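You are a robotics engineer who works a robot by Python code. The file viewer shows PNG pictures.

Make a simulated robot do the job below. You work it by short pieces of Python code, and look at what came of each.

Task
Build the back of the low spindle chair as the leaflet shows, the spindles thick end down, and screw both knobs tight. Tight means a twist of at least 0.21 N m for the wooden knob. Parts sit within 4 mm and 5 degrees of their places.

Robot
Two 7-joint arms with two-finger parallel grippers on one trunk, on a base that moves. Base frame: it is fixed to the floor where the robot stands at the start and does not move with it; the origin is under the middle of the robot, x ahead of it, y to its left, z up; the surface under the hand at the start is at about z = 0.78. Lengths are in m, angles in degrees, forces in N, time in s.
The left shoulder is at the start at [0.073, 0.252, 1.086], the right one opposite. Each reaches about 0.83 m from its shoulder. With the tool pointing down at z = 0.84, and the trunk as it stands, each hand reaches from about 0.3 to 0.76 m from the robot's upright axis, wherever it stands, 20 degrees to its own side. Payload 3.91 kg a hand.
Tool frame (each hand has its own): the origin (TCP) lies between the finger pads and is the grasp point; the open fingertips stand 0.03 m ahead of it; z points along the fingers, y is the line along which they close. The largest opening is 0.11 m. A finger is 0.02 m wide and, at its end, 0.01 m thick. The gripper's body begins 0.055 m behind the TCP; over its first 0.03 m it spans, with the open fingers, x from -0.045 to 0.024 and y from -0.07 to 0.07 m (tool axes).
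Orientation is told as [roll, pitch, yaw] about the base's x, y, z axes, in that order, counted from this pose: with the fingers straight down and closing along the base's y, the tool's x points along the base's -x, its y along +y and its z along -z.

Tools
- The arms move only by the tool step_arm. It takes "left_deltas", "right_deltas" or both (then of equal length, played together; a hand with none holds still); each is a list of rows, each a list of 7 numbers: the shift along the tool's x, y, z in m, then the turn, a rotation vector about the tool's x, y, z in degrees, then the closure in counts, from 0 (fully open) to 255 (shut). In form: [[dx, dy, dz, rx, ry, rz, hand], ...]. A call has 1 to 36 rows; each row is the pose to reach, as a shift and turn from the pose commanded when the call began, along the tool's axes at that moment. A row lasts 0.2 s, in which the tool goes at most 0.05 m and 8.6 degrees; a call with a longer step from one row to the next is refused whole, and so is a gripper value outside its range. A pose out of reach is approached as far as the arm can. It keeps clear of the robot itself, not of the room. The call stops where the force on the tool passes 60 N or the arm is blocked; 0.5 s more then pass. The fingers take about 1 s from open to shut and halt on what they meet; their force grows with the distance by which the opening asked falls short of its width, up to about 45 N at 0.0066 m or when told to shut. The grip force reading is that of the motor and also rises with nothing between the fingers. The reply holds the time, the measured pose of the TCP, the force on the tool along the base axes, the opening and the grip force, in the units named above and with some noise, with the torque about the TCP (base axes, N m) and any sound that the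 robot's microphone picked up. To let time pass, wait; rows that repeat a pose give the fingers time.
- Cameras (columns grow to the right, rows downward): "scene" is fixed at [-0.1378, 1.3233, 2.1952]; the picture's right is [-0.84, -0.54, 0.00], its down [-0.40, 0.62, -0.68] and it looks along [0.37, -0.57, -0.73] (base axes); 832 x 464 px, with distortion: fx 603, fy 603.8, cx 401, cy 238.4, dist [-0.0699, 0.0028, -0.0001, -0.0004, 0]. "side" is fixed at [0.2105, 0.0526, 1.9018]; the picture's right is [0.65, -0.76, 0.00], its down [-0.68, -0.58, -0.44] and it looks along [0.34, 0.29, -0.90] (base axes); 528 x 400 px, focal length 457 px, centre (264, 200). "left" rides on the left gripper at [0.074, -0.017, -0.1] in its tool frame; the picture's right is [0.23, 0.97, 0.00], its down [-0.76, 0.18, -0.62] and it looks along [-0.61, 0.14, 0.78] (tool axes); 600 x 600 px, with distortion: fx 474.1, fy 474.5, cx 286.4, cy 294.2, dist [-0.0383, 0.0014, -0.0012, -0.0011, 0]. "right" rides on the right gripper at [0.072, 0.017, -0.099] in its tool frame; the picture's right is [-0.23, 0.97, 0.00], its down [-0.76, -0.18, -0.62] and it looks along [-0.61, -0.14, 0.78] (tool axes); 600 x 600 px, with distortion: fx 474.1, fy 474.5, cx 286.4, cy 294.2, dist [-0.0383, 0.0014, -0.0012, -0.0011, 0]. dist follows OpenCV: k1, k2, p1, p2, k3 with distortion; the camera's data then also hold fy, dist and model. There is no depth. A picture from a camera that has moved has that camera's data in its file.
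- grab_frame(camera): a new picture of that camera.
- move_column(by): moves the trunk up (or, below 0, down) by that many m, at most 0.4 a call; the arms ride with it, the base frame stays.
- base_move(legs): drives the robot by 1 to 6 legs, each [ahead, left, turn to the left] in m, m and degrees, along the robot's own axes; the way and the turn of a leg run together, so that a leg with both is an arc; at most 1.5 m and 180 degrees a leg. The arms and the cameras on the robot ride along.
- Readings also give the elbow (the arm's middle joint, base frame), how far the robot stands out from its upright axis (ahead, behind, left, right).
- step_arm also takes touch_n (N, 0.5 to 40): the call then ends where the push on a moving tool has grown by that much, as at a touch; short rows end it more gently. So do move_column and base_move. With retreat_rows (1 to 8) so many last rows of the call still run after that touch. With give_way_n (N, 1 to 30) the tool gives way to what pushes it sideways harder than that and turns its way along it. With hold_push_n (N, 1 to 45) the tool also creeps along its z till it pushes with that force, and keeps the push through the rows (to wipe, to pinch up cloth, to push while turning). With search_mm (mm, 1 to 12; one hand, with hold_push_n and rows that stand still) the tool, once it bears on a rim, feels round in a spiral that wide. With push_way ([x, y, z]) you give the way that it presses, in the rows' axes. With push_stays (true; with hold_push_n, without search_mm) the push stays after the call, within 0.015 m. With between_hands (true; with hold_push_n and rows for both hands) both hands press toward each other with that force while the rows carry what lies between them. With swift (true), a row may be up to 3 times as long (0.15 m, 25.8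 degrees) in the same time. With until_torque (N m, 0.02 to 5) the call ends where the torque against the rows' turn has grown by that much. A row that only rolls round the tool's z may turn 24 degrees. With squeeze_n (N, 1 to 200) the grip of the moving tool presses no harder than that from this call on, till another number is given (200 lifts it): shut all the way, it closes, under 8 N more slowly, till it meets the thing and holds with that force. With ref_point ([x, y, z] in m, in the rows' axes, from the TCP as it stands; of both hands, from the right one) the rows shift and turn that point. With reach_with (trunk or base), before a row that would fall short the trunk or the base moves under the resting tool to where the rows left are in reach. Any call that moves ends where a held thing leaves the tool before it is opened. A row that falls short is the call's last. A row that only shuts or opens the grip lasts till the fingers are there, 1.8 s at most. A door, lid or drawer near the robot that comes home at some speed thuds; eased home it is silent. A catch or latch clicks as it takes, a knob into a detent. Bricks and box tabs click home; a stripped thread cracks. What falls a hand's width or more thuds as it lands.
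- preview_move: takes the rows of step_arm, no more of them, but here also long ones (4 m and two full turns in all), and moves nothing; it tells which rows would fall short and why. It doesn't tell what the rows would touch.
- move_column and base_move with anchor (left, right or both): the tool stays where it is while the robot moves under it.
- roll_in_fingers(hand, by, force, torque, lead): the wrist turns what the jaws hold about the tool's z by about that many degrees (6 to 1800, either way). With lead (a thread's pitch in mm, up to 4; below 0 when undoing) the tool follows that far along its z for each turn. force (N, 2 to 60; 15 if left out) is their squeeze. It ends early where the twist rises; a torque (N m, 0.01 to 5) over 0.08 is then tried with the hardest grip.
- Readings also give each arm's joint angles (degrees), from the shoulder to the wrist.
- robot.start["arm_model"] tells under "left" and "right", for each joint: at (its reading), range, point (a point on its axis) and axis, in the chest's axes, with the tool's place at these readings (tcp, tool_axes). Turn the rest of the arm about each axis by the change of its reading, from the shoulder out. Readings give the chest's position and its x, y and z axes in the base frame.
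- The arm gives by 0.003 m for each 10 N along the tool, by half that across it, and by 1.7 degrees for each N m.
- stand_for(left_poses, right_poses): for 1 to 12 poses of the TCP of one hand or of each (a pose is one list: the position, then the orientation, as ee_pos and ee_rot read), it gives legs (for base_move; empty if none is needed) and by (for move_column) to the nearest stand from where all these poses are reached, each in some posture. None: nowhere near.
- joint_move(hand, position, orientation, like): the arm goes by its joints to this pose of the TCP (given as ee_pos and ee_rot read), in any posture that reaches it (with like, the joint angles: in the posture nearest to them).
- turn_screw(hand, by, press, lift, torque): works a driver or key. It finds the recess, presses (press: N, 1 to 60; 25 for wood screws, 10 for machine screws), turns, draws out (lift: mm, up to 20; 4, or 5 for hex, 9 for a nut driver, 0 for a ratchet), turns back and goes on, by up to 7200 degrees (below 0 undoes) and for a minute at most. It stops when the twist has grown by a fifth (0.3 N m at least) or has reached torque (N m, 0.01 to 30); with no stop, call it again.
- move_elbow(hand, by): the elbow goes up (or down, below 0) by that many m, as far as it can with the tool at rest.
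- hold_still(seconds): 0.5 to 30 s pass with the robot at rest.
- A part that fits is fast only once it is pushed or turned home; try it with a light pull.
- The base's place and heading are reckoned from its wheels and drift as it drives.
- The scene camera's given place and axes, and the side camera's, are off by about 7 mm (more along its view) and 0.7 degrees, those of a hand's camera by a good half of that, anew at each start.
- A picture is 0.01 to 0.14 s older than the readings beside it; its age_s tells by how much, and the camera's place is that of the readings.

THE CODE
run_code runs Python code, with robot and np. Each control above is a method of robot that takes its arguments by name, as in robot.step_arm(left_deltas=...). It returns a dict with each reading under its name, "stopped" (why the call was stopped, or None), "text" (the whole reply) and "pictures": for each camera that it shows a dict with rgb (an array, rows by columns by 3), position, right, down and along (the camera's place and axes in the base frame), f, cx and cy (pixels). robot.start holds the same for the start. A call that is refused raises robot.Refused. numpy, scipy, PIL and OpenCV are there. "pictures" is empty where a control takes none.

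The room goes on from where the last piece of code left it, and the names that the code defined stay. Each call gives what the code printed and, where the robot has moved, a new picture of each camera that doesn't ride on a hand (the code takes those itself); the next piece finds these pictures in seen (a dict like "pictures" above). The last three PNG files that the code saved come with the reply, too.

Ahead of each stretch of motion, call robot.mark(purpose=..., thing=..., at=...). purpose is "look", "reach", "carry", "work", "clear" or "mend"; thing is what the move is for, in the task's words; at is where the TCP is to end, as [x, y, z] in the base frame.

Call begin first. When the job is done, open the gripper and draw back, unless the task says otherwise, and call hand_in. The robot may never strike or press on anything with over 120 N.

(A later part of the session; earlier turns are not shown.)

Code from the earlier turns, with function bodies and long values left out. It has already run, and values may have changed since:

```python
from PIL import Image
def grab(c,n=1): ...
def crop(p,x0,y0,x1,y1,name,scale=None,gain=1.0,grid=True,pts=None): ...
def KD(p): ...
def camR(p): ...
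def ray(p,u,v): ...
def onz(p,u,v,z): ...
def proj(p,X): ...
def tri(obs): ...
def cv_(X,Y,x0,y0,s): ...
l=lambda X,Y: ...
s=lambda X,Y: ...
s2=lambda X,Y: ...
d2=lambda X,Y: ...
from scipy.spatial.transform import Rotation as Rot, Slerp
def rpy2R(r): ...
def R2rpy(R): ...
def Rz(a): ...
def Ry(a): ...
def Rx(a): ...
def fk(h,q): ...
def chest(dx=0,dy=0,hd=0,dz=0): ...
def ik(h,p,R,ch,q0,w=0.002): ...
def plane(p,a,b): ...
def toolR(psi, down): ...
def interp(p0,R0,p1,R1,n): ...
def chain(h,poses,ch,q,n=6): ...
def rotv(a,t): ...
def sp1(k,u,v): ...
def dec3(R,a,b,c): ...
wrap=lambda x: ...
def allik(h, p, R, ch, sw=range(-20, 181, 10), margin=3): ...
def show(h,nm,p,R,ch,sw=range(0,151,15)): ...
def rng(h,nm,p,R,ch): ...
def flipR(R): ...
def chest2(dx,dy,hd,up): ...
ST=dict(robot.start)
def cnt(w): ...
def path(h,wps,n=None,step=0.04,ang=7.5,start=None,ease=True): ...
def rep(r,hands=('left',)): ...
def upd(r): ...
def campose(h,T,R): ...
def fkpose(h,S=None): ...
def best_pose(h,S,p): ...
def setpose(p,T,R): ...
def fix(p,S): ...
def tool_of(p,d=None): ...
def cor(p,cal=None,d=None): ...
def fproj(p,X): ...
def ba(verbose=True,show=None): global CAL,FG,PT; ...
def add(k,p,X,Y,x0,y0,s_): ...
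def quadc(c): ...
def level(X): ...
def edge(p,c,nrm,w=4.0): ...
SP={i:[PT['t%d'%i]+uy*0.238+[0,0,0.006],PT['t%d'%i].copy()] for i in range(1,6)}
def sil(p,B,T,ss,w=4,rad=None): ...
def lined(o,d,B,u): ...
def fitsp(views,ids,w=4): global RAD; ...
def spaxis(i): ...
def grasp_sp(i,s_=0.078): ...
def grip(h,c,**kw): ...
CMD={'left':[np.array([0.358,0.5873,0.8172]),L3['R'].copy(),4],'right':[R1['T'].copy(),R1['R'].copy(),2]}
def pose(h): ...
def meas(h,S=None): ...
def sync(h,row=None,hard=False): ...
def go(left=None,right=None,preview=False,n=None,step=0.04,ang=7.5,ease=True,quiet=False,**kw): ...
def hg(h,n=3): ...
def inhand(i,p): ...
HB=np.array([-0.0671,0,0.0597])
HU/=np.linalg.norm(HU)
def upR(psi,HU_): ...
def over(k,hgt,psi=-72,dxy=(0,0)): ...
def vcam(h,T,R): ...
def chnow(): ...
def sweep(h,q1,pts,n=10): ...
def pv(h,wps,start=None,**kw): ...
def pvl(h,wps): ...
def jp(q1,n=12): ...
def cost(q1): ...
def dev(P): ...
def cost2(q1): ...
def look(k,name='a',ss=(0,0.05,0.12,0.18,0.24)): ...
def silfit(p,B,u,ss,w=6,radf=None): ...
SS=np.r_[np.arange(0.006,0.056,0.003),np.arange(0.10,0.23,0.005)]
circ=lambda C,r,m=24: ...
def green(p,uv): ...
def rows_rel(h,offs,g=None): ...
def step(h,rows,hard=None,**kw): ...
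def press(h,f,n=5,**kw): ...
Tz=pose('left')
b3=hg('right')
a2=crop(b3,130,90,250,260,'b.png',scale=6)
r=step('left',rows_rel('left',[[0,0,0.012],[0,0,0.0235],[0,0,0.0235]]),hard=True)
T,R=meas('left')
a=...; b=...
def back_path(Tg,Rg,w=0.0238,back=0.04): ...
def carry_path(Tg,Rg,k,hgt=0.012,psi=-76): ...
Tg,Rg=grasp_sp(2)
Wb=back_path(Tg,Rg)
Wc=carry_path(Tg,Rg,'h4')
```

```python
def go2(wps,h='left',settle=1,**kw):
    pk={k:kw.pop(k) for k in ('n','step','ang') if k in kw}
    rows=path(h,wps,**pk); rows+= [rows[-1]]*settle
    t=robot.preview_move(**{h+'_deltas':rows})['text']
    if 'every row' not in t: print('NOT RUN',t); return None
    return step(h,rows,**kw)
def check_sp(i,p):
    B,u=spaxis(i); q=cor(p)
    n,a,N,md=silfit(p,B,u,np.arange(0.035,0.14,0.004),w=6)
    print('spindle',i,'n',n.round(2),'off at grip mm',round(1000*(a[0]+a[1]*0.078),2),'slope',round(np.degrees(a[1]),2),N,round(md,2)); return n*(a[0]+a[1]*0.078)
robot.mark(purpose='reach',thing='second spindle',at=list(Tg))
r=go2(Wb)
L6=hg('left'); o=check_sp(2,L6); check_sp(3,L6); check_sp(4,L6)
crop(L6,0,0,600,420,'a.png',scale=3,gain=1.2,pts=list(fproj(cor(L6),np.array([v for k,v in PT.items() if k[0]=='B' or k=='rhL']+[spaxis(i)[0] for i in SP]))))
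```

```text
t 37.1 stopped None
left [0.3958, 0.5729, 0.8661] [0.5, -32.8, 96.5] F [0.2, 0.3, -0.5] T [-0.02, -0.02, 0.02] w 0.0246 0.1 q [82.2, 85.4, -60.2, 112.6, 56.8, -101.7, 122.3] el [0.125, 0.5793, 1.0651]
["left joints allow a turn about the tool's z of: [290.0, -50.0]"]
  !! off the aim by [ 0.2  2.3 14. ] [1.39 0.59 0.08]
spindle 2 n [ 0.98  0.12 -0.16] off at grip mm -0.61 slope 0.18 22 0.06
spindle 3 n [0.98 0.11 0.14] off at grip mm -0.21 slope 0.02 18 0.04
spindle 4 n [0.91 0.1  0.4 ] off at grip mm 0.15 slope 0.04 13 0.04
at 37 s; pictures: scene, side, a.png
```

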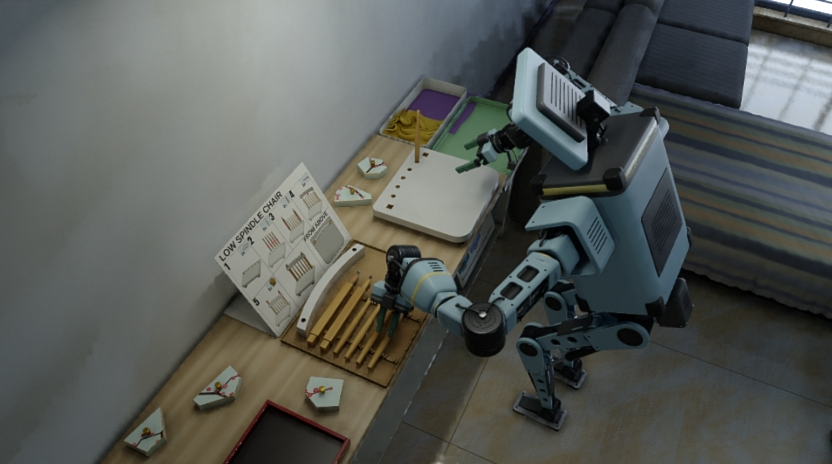

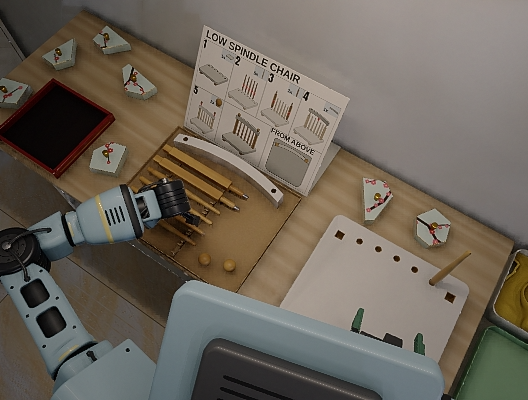

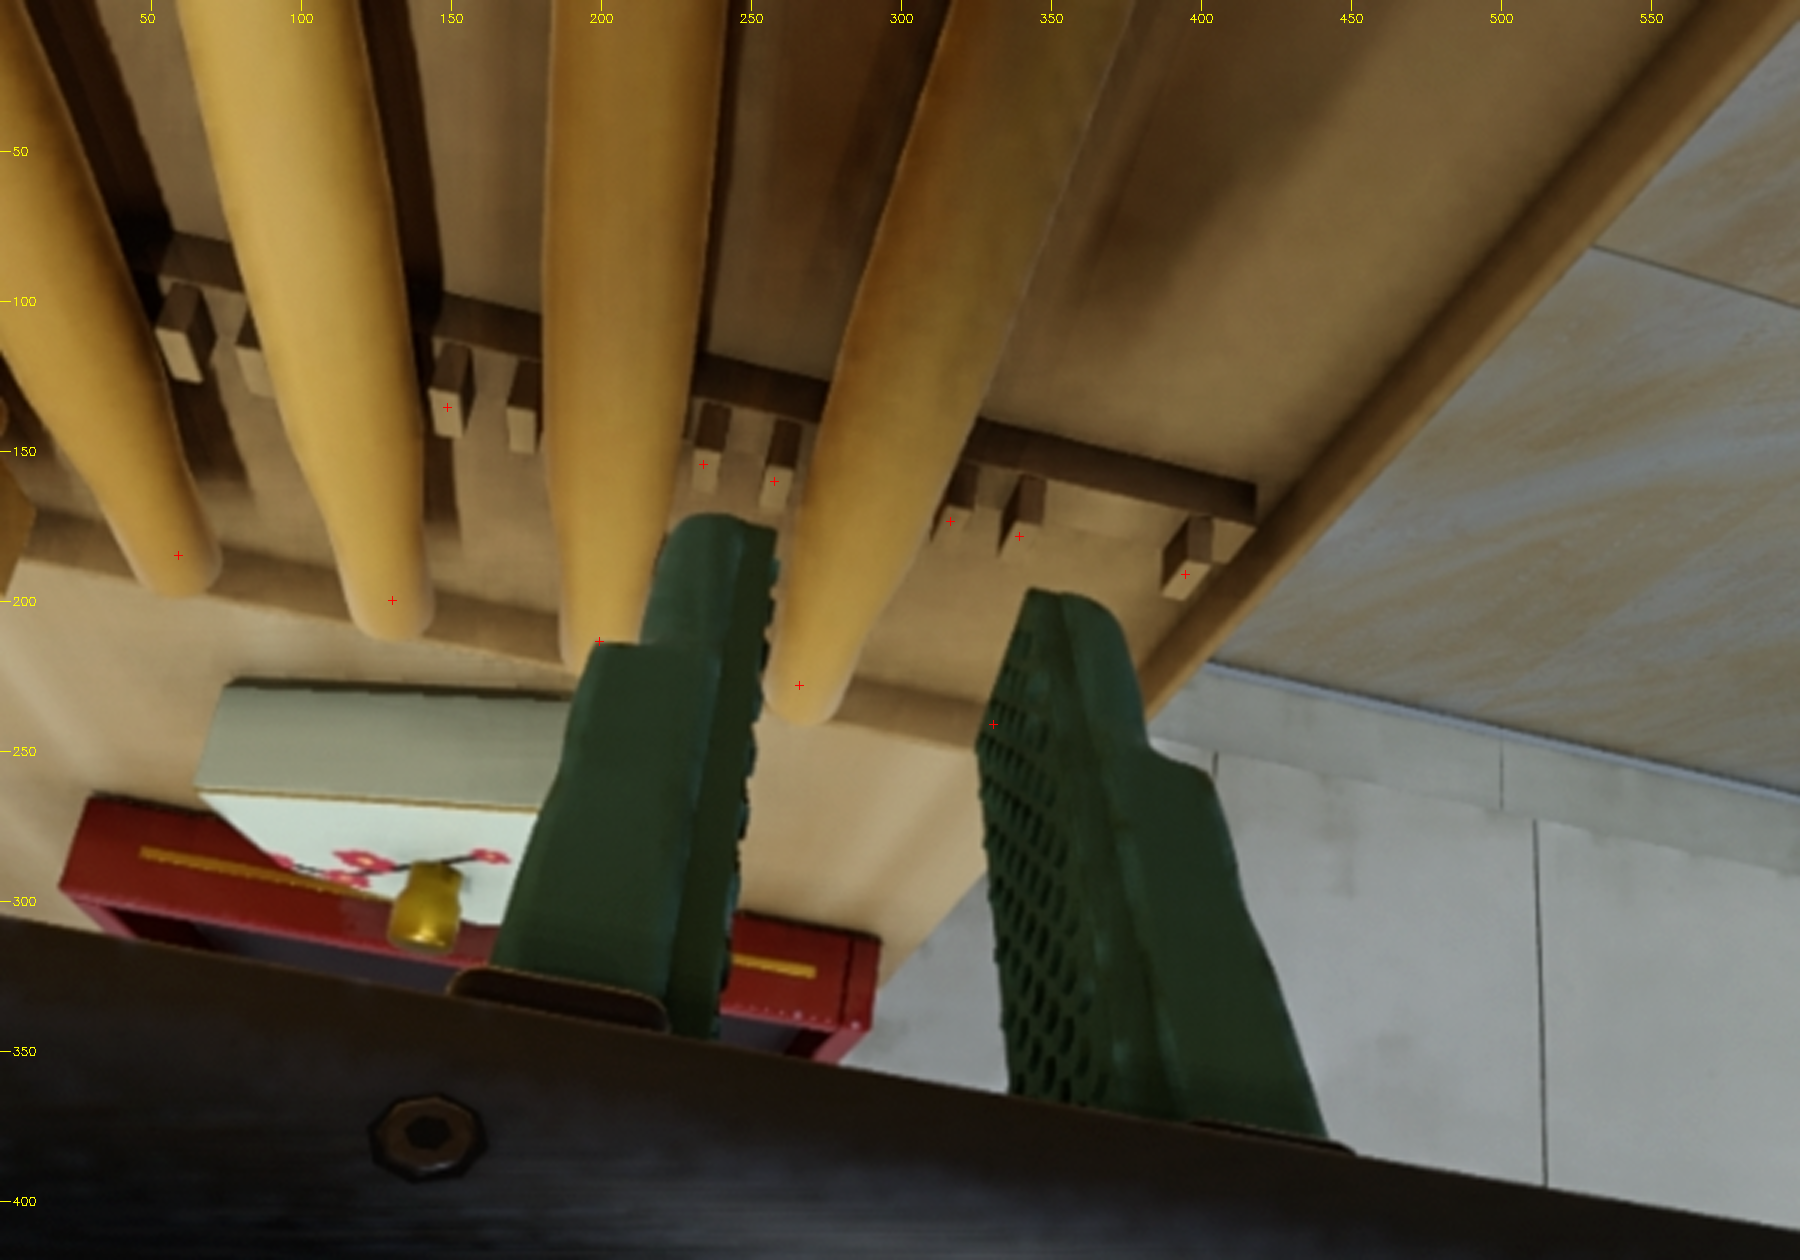

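```python
def sync(h,row=None,hard=False):
    T,R,n=CMD[h]; m=meas(h)
    if row is not None: T=T+R@np.array(row[:3]); R=R@Rot.from_rotvec(np.radians(row[3:6])).as_matrix()
    e=m[0]-T; er=Rot.from_matrix(m[1]@R.T).as_rotvec()
    if hard: CMD[h]=[m[0],R,1]; print('  resync; turn off by',np.round(np.degrees(er),2)); return
    if np.linalg.norm(ST[h+'_wrist_force'])>4: CMD[h]=[T,R,n]; print('  loaded, off by',np.round(e*1000,1)); return
    far=row is not None and np.linalg.norm(row[:3])>0.15
    k=0.75 if far else 1/(n+1); kr=0.35 if far else 0.15
    CMD[h]=[T+k*e,Rot.from_rotvec(kr*er).as_matrix()@R,2 if far else min(n+1,4)]; print('  read-aim',np.round(e*1000,1),np.round(np.degrees(er),2))
def pick(Tg,Rg,n=4,**kw):
    rows=path('left',[(Tg,Rg)],n=n); rows+=[rows[-1],rows[-1][:6]+[255]]
    return step('left',rows,**kw)
r=pick(Tg+o*0.7+[0,0,0.0004],Rg)
L7=hg('left'); 
def sethand(i,p):
    global HB,HU
    HB,HU=inhand(i,p); print('in hand',HB,HU); HB[1]=0; HU[1]=0; HU/=np.linalg.norm(HU)
    T,R=tool_of(p); n,a,N,md=silfit(p,T+R@HB,R@HU,np.arange(0.1,0.16,0.004),w=8); print('outline off at 0.1,0.15',1000*(a[0]+a[1]*0.1),1000*(a[0]+a[1]*0.15),N)
sethand(2,L7)
crop(L7,0,0,600,420,'a.png',scale=2,gain=1.2,pts=list(fproj(cor(L7),np.array([v for k,v in PT.items() if k[0]=='B' or k=='rhL']+[spaxis(i)[0] for i in SP]))))
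Wc=carry_path(*pose('left'),'h4'); print(pv('left',Wc))
```

```text
t 38.7 stopped None
left [0.3901, 0.5886, 0.8183] [-0.2, -31.2, 97.0] F [1.4, 0.4, 1.0] T [-0.01, -0.01, -0.06] w 0.0166 45.1 q [77.1, 86.2, -62.9, 109.3, 55.1, -91.9, 123.4] el [0.1165, 0.5824, 1.0631]
["left joints allow a turn about the tool's z of: [290.0, -50.0]"]
  read-aim [-2.4 -2.4  0. ] [-0.11 -0.23  0.15]
in hand [-0.0685 -0.0021  0.0612] [ 0.8665  0.0011 -0.4992]
outline off at 0.1,0.15 -0.2591969190776703 -0.37950860468517283 4
(25, 'every row is in reach')
at 39 s; pictures: scene, side, a.png
```

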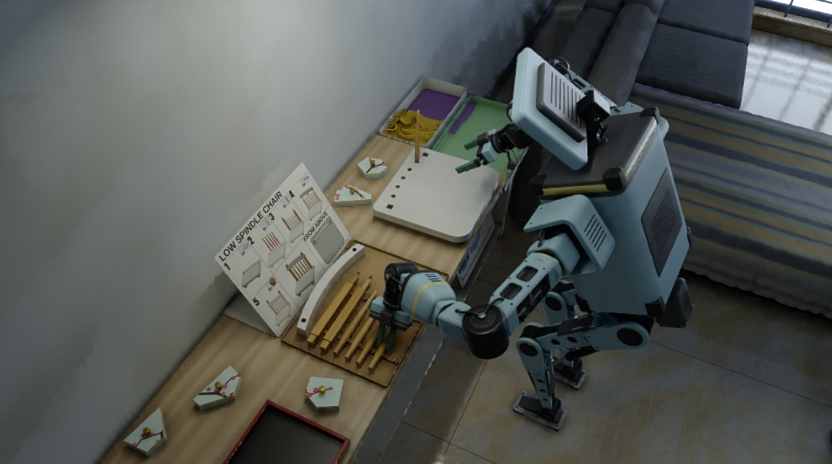

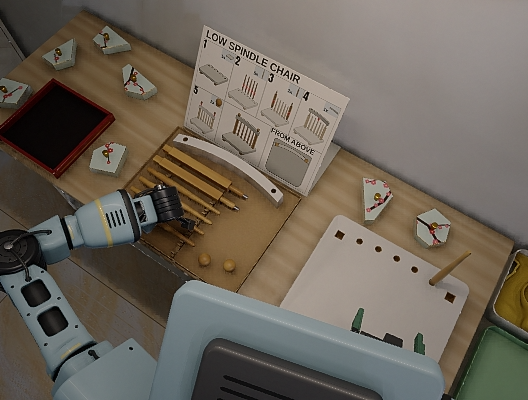

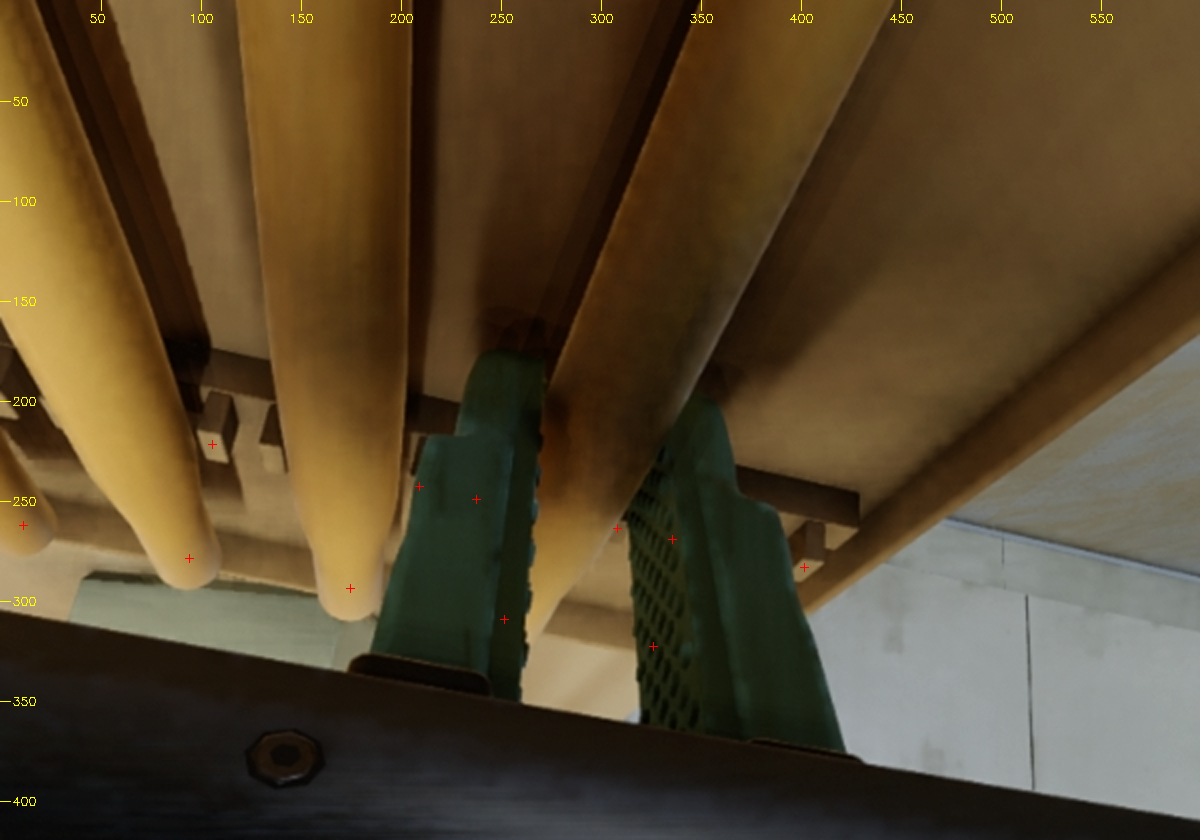

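```python
def hover_check(k,ss=None):
    a=hg('left',2); b=hg('right',2); T,R=tool_of(a); B=T+R@HB; u=R@HU
    n,aa,N,md=silfit(b,B,u,SS if ss is None else ss)
    # the right camera's own drift, from the empty square hole
    off=(PT[k]-(B+n*aa[0]))@n+0.0003
    print('end est',B,'read',meas('left')[0]+meas('left')[1]@HB,'hole',PT[k],'\n n',n.round(2),'seen off',round(aa[0]*1000,2),'lean',round(np.degrees(aa[1]),2),N,'shift along n',round(off*1000,2),'axis',u)
    x=crop(a,230,275,310,365,'a.png',scale=8,gain=1.2,pts=list(fproj(cor(a),np.r_[circ(PT[k],0.0083)])))
    uu,vv=fproj(cor(b),PT[k])[0].astype(int)
    y=crop(b,uu-40,vv-25,uu+40,vv+65,'a.png',scale=8,gain=1.2,pts=list(fproj(cor(b),np.r_[circ(PT[k],0.0083,12),circ(B+n*aa[0]+u*0.001,0.007,12)])))
    Image.fromarray(np.hstack([x,y])).save('a.png')
    m=np.cross(n,[0,0,1]); m/=np.linalg.norm(m); sh=n*off+m*((PT[k]-B)@m); sh[2]=0; print('shift',sh*1000)
    return sh,a,b
robot.mark(purpose='carry',thing='second spindle to its hole',at=list(over('h4',-0.022,-76)[0]))
r=go2(Wc)
sh,a,b=hover_check('h4')
```

```text
t 44.2 stopped None
left [0.6906, 0.0016, 0.9394] [0.4, 60.1, 104.1] F [-1.5, 0.1, -0.7] T [-0.05, 0.01, 0.0] w 0.0165 45.0 q [99.4, 13.7, -52.9, 58.5, 97.6, -59.9, 130.5] el [0.3864, 0.3097, 0.9794]
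["left joints allow a turn about the tool's z of: [300.0, -40.0]"]
  read-aim [-0.7 -0.7 -1.2] [-0.06  0.19 -0.22]
end est [ 0.6953 -0.0168  0.8498] read [ 0.6949 -0.017   0.8495] hole [ 0.6961 -0.0162  0.8387] 
 n [-0.11  0.99 -0.  ] seen off 0.41 lean 0.09 33 shift along n 0.43 axis [0.0016 0.0005 1.    ]
shift [0.7526 0.5144 0.    ]
at 44 s; pictures: scene, side, a.png
```

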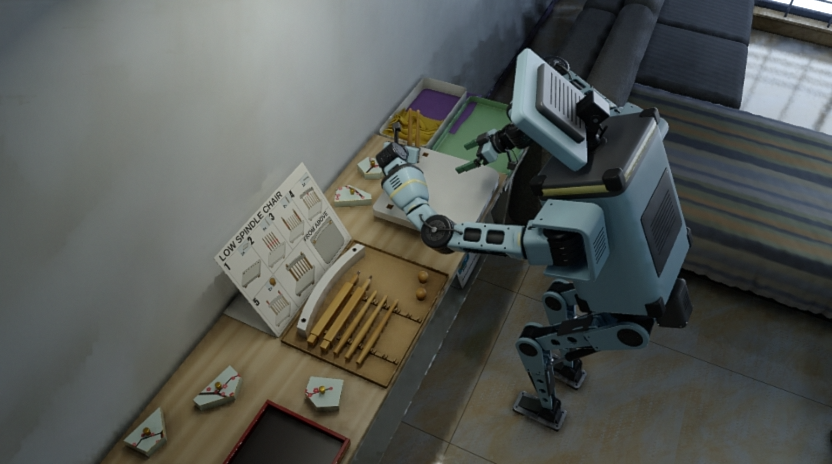

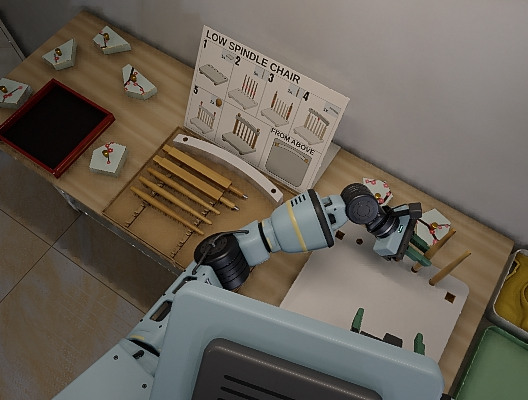

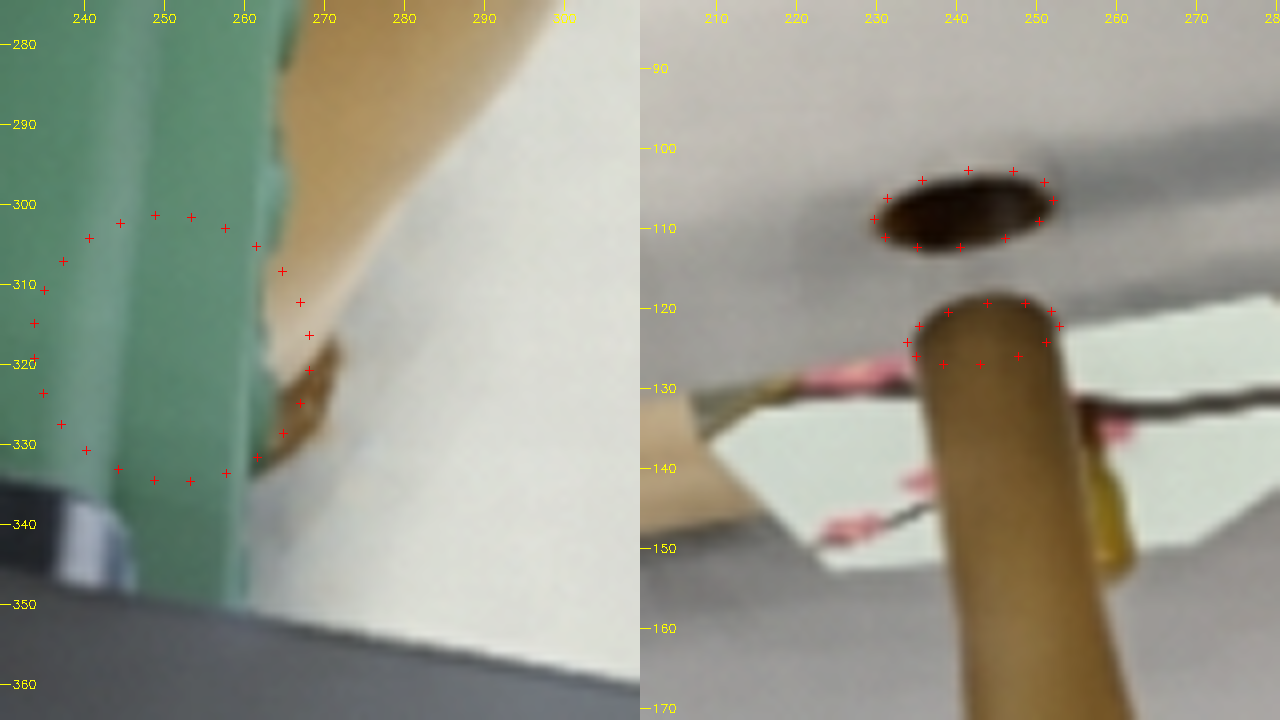

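```python
def insert(k,sh,f=18,depth=0.022,extra=0.016):
    T,R=pose('left'); h0=(T+R@HB)[2]-PT[k][2]; sh=np.array([sh[0],sh[1],0])
    zs=np.arange(0.004,h0+depth+extra+0.004,0.0048)
    r=step('left',rows_rel('left',[sh+[0,0,-z] for z in zs]),touch_n=f)
    T,R=meas('left'); e=T+R@HB; d=PT[k][2]-e[2]; print('depth',round(d,4),'end-hole',np.round((e-PT[k])[:2]*1000,1)); return d
robot.mark(purpose='work',thing='press the second spindle home',at=list(over('h4',-0.022,-76)[0]))
d=insert('h4',[-0.0008,0.0003])
if d>0.019:
    # press to about 38 N, ease off and pull lightly, in one go
    r=step('left',rows_rel('left',[[0,0,-0.008],[0,0,-0.016],[0,0,-0.022],[0,0,-0.022],[0,0,-0.022]]))
    T,R=meas('left'); print('depth',PT['h4'][2]-(T+R@HB)[2])
    r=step('left',rows_rel('left',[[0,0,0.011],[0,0,0.021],[0,0,0.0255],[0,0,0.0255],[0,0,0.0255]]))
    T,R=meas('left'); print('depth',PT['h4'][2]-(T+R@HB)[2])
b=hg('right'); crop(b,100,60,320,400,'b.png',scale=3)
```

```text
t 47.0 stopped stopped in row 11 (left hand): the force on the tool changed by as much as was asked; the commanded pose now lies on the row's line, as far along as the tool got
left [0.6912, 0.0022, 0.9064] [0.2, 60.6, 103.9] F [-1.4, -1.0, 2.7] T [-0.03, 0.12, -0.04] w 0.0165 44.4 q [95.9, 13.0, -51.8, 57.0, 97.3, -58.6, 126.4] el [0.3786, 0.3017, 0.9609]
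["left joints allow a turn about the tool's z of: [300.0, -40.0]", "stopped in row 11 (left hand): the force on the tool changed by as much as was asked; the commanded pose now lies on the row's line, as far along as the tool got"]
  resync; turn off by [-0.53 -0.09 -0.2 ]
depth 0.0222 end-hole [-0.4 -1. ]
t 48.0 stopped None
left [0.6903, 0.0037, 0.9061] [-1.0, 62.2, 103.0] F [-0.8, 2.3, 36.3] T [-0.38, -0.06, -0.02] w 0.0165 45.1 q [94.8, 13.0, -50.7, 56.9, 97.9, -57.8, 124.5] el [0.3773, 0.303, 0.9553]
["left joints allow a turn about the tool's z of: [290.0, -50.0]"]
  loaded, off by [-1.3  1.6 21.8]
depth 0.0217615946253229
t 49.1 stopped None
left [0.6916, 0.0017, 0.9072] [0.1, 60.5, 103.9] F [2.4, -2.3, -2.3] T [-0.2, -0.15, 0.03] w 0.0165 45.0 q [95.7, 13.0, -51.3, 57.5, 96.5, -58.8, 126.9] el [0.3798, 0.3045, 0.9593]
["left joints allow a turn about the tool's z of: [300.0, -40.0]"]
  loaded, off by [ 0.4 -0.5 -2.8]
depth 0.021517546192159176
at 49 s; pictures: scene, side, b.png
```

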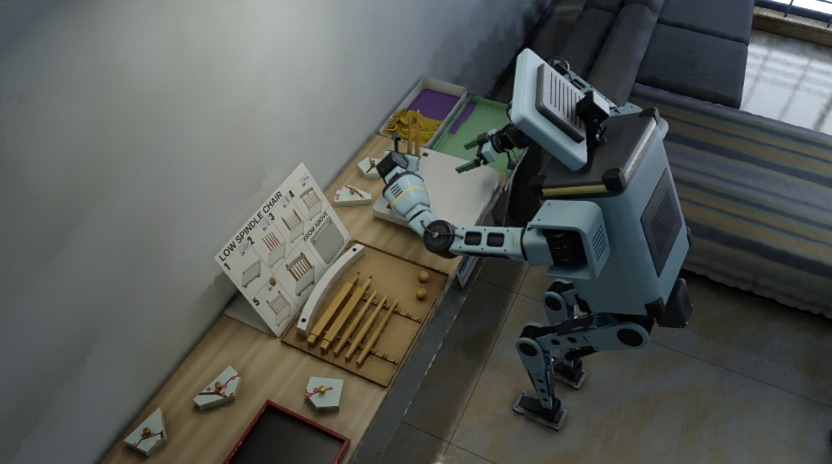

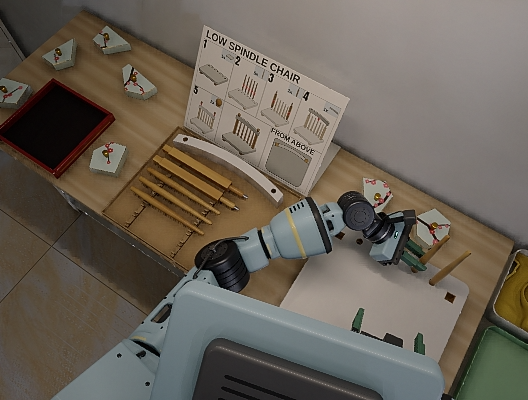

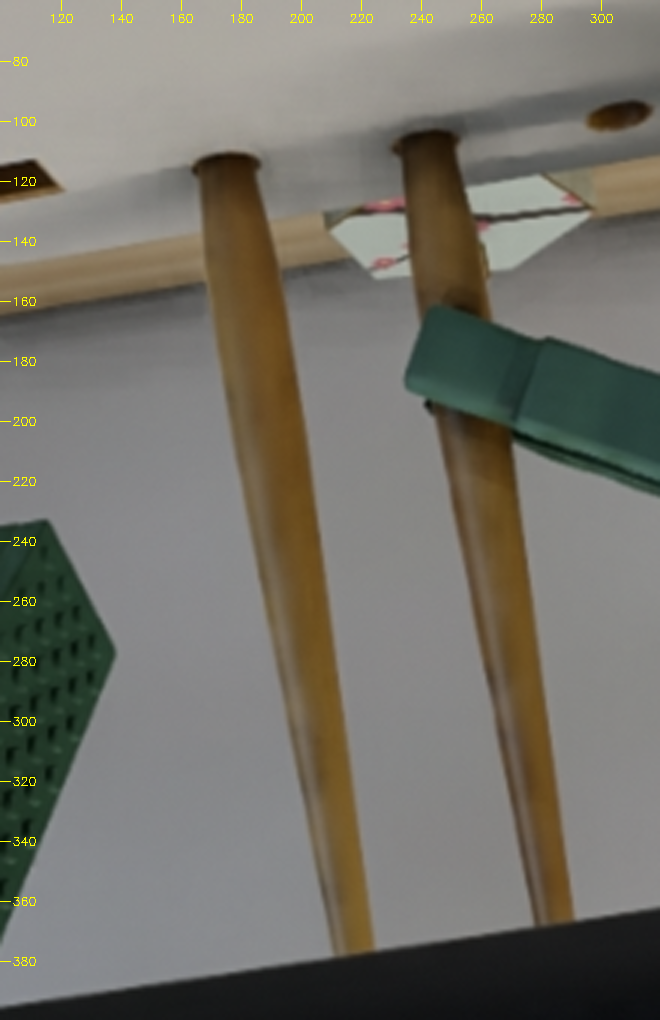

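```python
r=step('left',rows_rel('left',[[0,0,0.004]]*3))
T,R=meas('left'); print('depth',PT['h4'][2]-(T+R@HB)[2])
b2=hg('right'); a1=crop(b,200,80,320,250,'b.png',scale=6); a2=crop(b2,200,80,320,250,'b.png',scale=6); Image.fromarray(np.hstack([a1,a2])).save('b.png')
```

```text
t 49.8 stopped None
left [0.6912, 0.0007, 0.9106] [0.1, 60.5, 103.9] F [1.6, -1.9, -1.4] T [-0.16, -0.15, 0.01] w 0.0165 44.6 q [96.1, 13.0, -51.2, 57.7, 96.4, -59.1, 127.4] el [0.3794, 0.3045, 0.9628]
["left joints allow a turn about the tool's z of: [300.0, -40.0]"]
  read-aim [ 0.1 -1.3 -2.8] [-0.42 -0.13 -0.13]
depth 0.017556173073870474
at 50 s; pictures: scene, side, b.png
```

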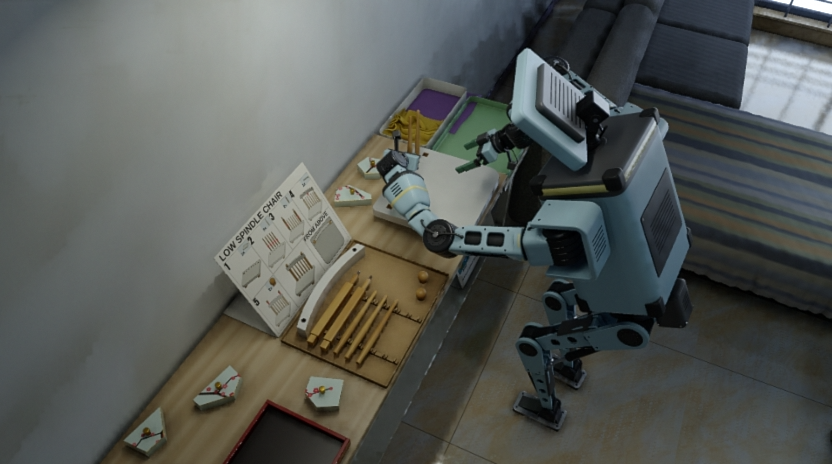

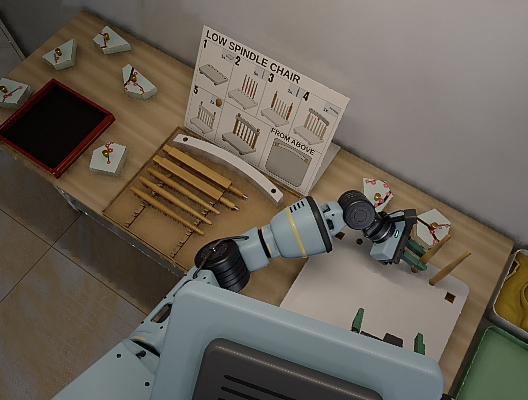

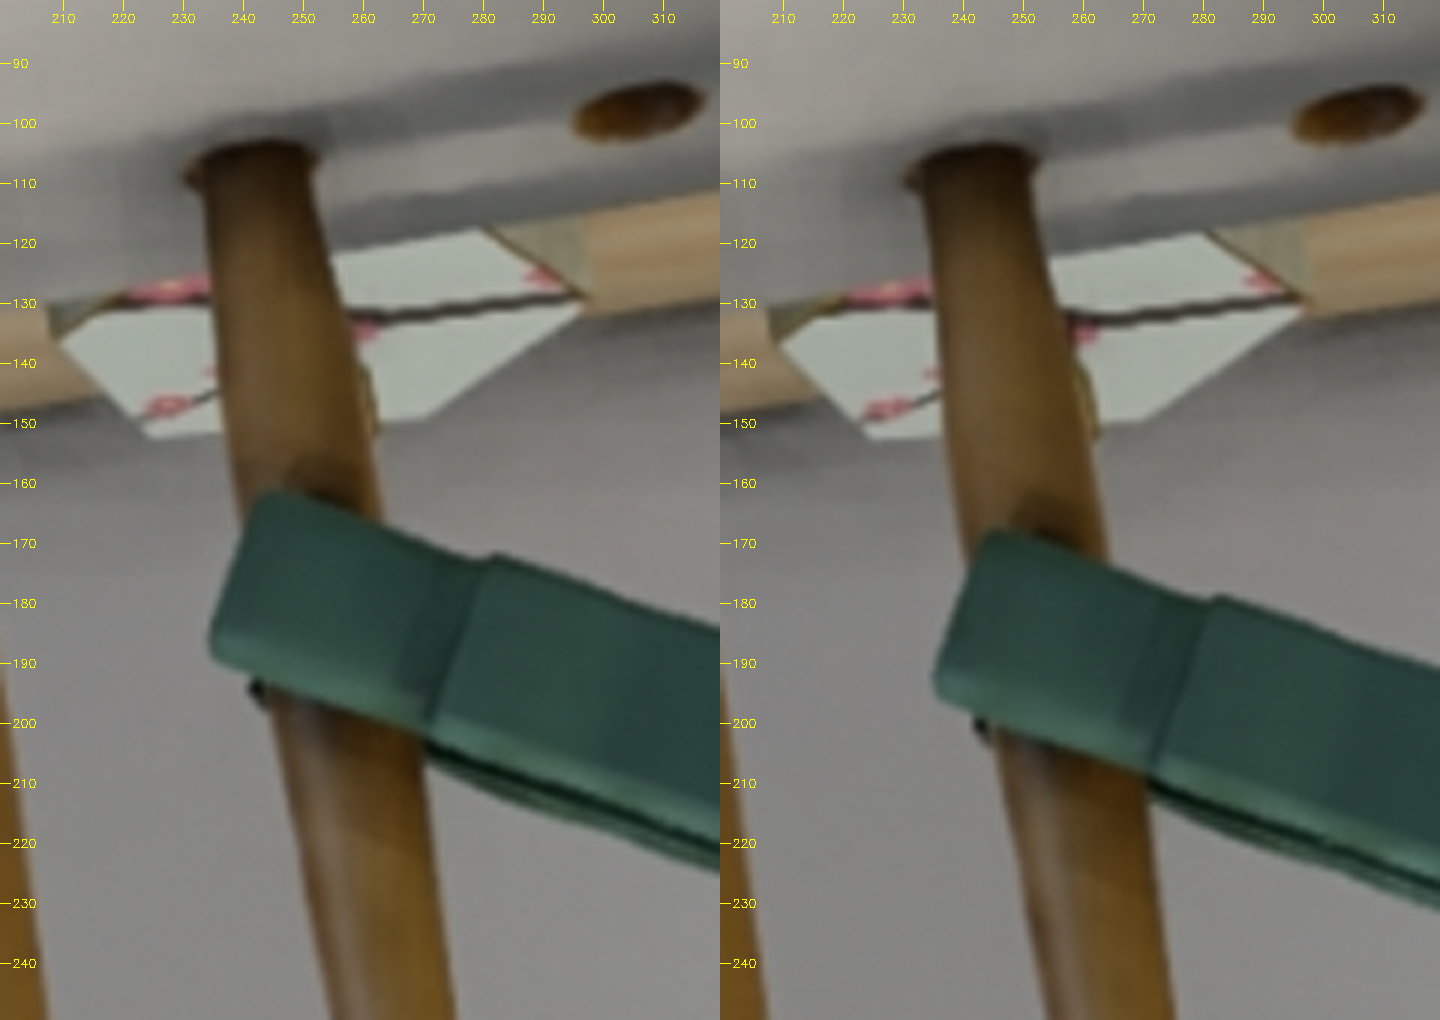

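```python
def release(dz=0.0,w=0.03):
    rows=(rows_rel('left',[[0,0,dz]]*2) if dz else [])+rows_rel('left',[[0,0,dz]],cnt(w))
    return step('left',rows)
r=release(-0.0075)
def lean(k,p=None):
    p=p or hg('right',2); n,a,N,md=silfit(p,PT[k]-[0,0,0.022],np.array([0,0,1.]),np.r_[np.arange(0.03,0.056,0.003),np.arange(0.10,0.225,0.005)],w=10); print(k,'foot',round(a[0]*1000,2),'lean',round(np.degrees(a[1]),2),N)
lean('h4')
Tg,Rg=grasp_sp(3); Wb=back_path(Tg,Rg); Wc=carry_path(Tg,Rg,'h3')
print(pvl('left',[w[:2] for w in Wb]+[(Tg,Rg)]+Wc))
robot.mark(purpose='reach',thing='third spindle',at=list(Tg))
r=go2(Wb)
L8=hg('left'); o=check_sp(3,L8); check_sp(4,L8)
crop(L8,0,0,600,420,'a.png',scale=3,gain=1.2,pts=list(fproj(cor(L8),np.array([v for k,v in PT.items() if k[0]=='B' or k=='rhL']+[spaxis(i)[0] for i in SP]))))
b=hg('right'); lean('h5',b); lean('h4',b)
```

```text
t 50.7 stopped None
left [0.6889, 0.0013, 0.9043] [0.4, 60.3, 104.1] F [-0.6, -0.5, -0.2] T [0.01, -0.02, 0.01] w 0.0303 0.1 q [95.5, 13.0, -51.3, 57.7, 96.1, -58.9, 127.2] el [0.3768, 0.3036, 0.9604]
["left joints allow a turn about the tool's z of: [300.0, -40.0]"]
  read-aim [-1.9 -0.1 -0.5] [-0.16  0.08 -0.13]
h4 foot 0.09 lean -0.11 33
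every row is in reach
t 54.9 stopped None
left [0.43, 0.5765, 0.8521] [0.0, -31.4, 97.0] F [0.6, 0.8, 0.0] T [0.01, -0.01, 0.0] w 0.0245 0.1 q [89.1, 80.2, -66.1, 105.1, 55.9, -100.4, 120.0] el [0.1526, 0.5738, 1.0512]
["left joints allow a turn about the tool's z of: [290.0, -50.0]"]
  read-aim [-0.3  2.2  0.5] [ 0.1  -0.01  0.25]
spindle 3 n [ 0.98  0.12 -0.17] off at grip mm -0.37 slope -0.08 20 0.06
spindle 4 n [0.98 0.11 0.15] off at grip mm -0.3 slope 0.03 16 0.0
h5 foot 0.27 lean 0.07 32
h4 foot 0.32 lean 0.07 33
at 55 s; pictures: scene, side, a.png
```

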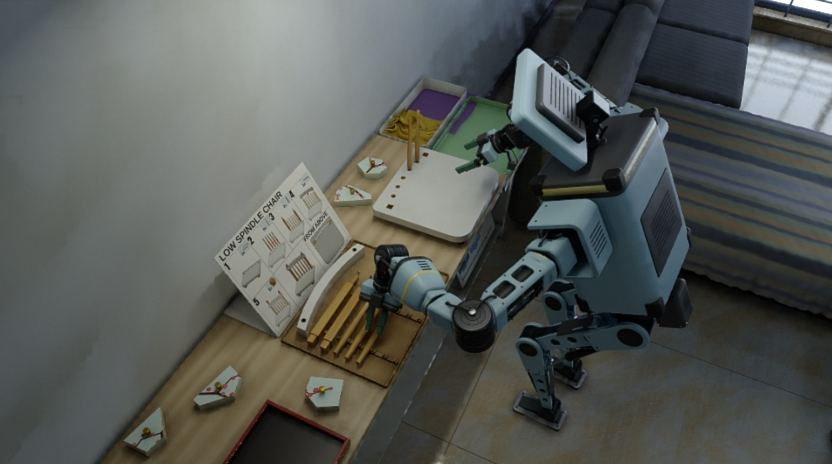

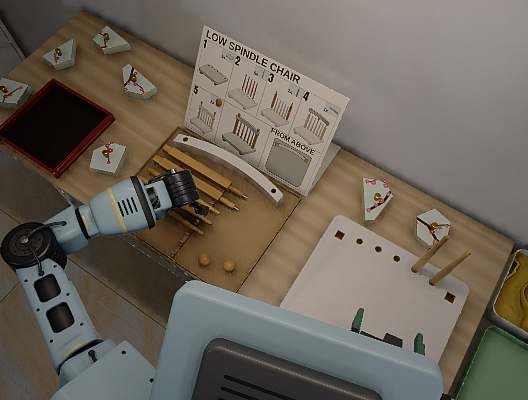

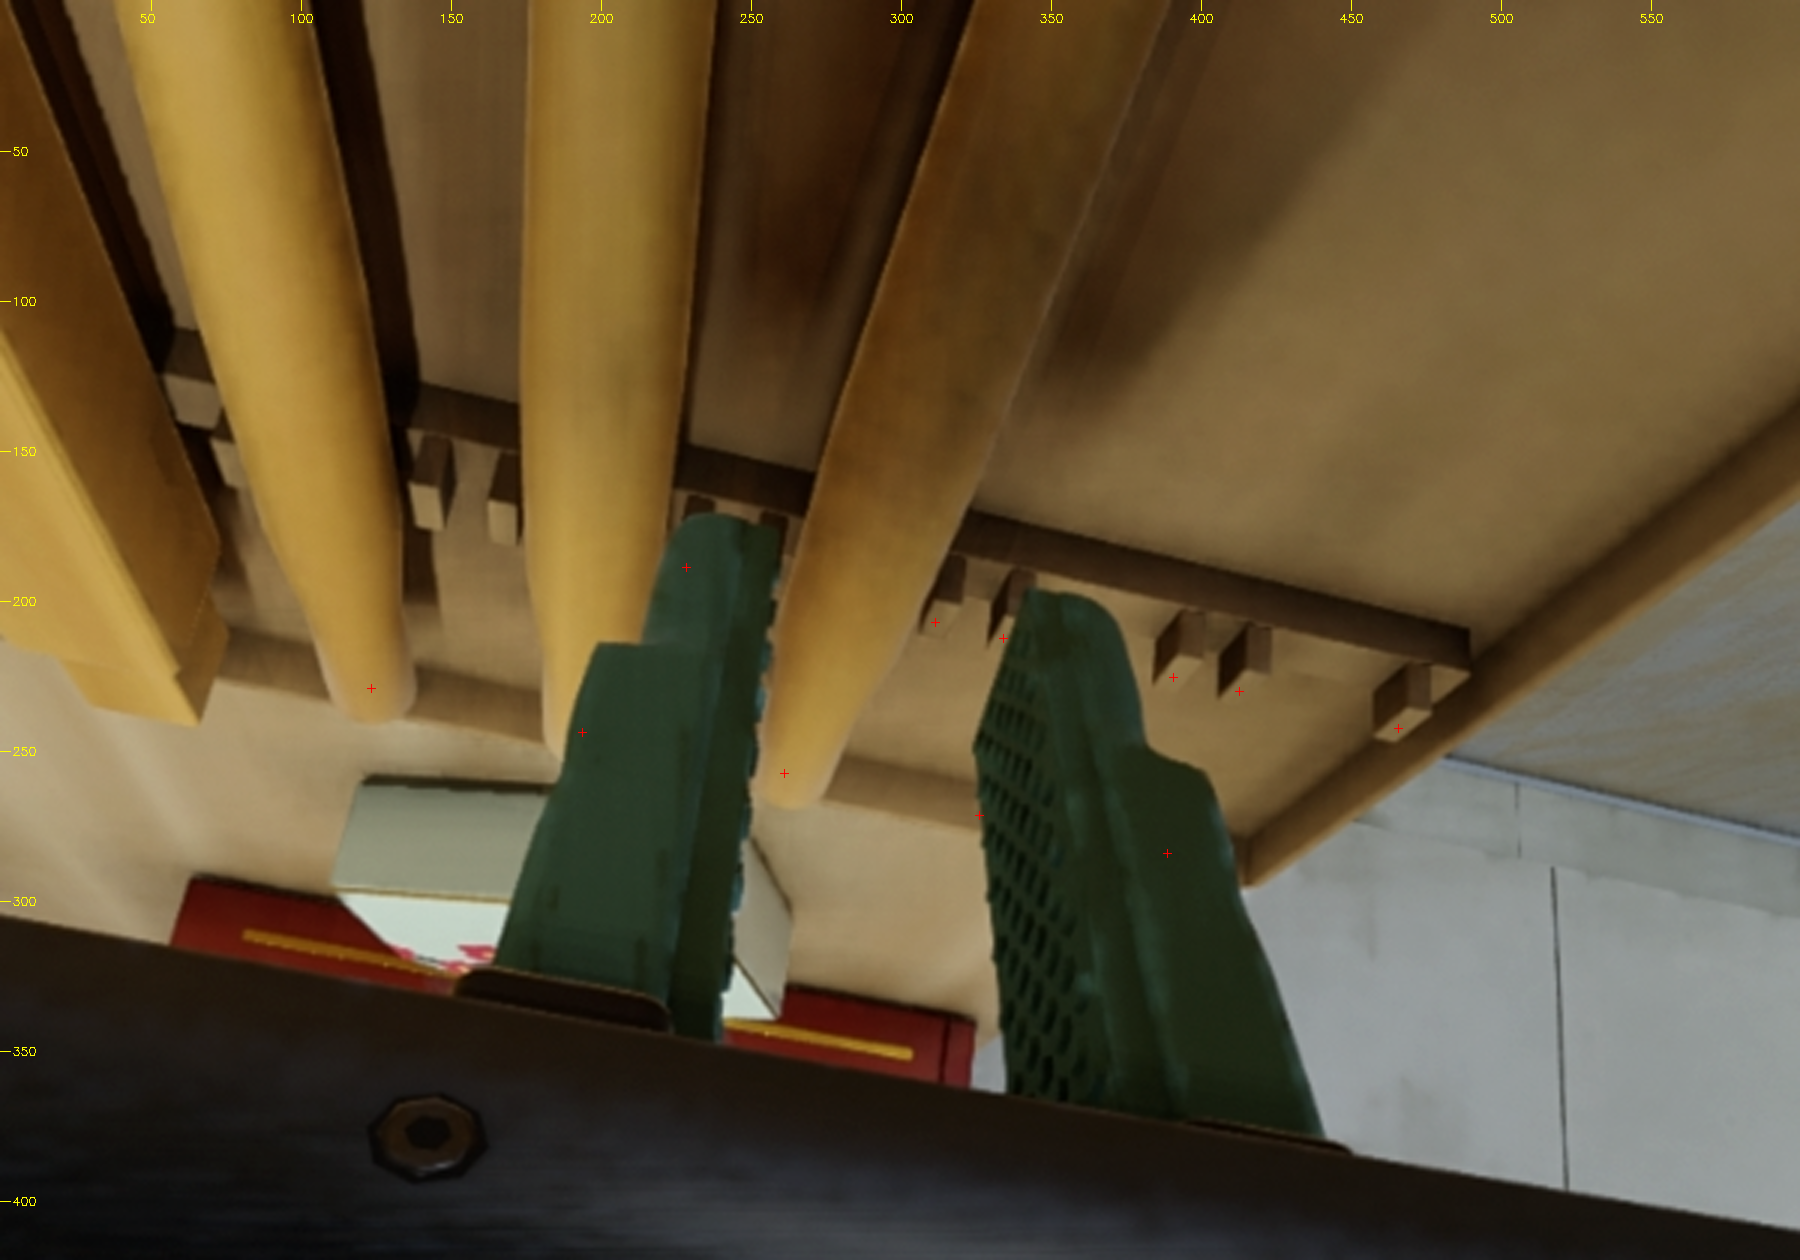

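```python
r=pick(Tg+o*0.7+[0,0,0.0002],Rg)
L9=hg('left',2); sethand(3,L9)
crop(L9,0,0,600,420,'b.png',scale=2,gain=1.2,pts=list(fproj(cor(L9),np.array([v for k,v in PT.items() if k[0]=='B' or k=='rhL']+[spaxis(i)[0] for i in SP]))))
if 0.015<r['left_gripper_width']<0.018:
    robot.mark(purpose='carry',thing='third spindle to its hole',at=list(over('h3',-0.022,-76)[0]))
    r=go2(carry_path(*pose('left'),'h3'))
    if r: sh,a,b=hover_check('h3')
```

```text
t 56.5 stopped None
left [0.4281, 0.5928, 0.8182] [0.0, -31.4, 97.0] F [0.0, -0.4, 0.5] T [0.0, -0.02, 0.01] w 0.0163 44.8 q [85.5, 80.2, -67.5, 101.7, 54.3, -94.5, 119.7] el [0.1464, 0.5751, 1.0435]
["left joints allow a turn about the tool's z of: [290.0, -50.0]"]
  read-aim [ 0.5 -2.   0.7] [0.07 0.01 0.26]
in hand [-0.0682 -0.0003  0.0614] [ 0.8658  0.0016 -0.5003]
outline off at 0.1,0.15 0.012221452755979358 -0.10893764897551485 4
t 61.8 stopped None
left [0.6857, 0.0494, 0.9395] [-0.4, 59.9, 103.7] F [-0.1, -0.1, -0.5] T [0.02, 0.02, -0.04] w 0.0163 45.1 q [98.5, 20.7, -53.2, 63.3, 101.4, -61.1, 129.0] el [0.3778, 0.3454, 0.9772]
["left joints allow a turn about the tool's z of: [300.0, -40.0]"]
  read-aim [-0.7 -0.3 -0.7] [ 0.09 -0.18  0.01]
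end est [0.6911 0.0314 0.8501] read [0.6911 0.0314 0.85  ] hole [0.6915 0.0316 0.8387] 
 n [-0.25  0.97  0.  ] seen off -0.15 lean 0.16 33 shift along n 0.5 axis [-0.0014 -0.0006  1.    ]
shift [0.2623 0.585  0.    ]
at 62 s; pictures: scene, side, b.png, a.png
```

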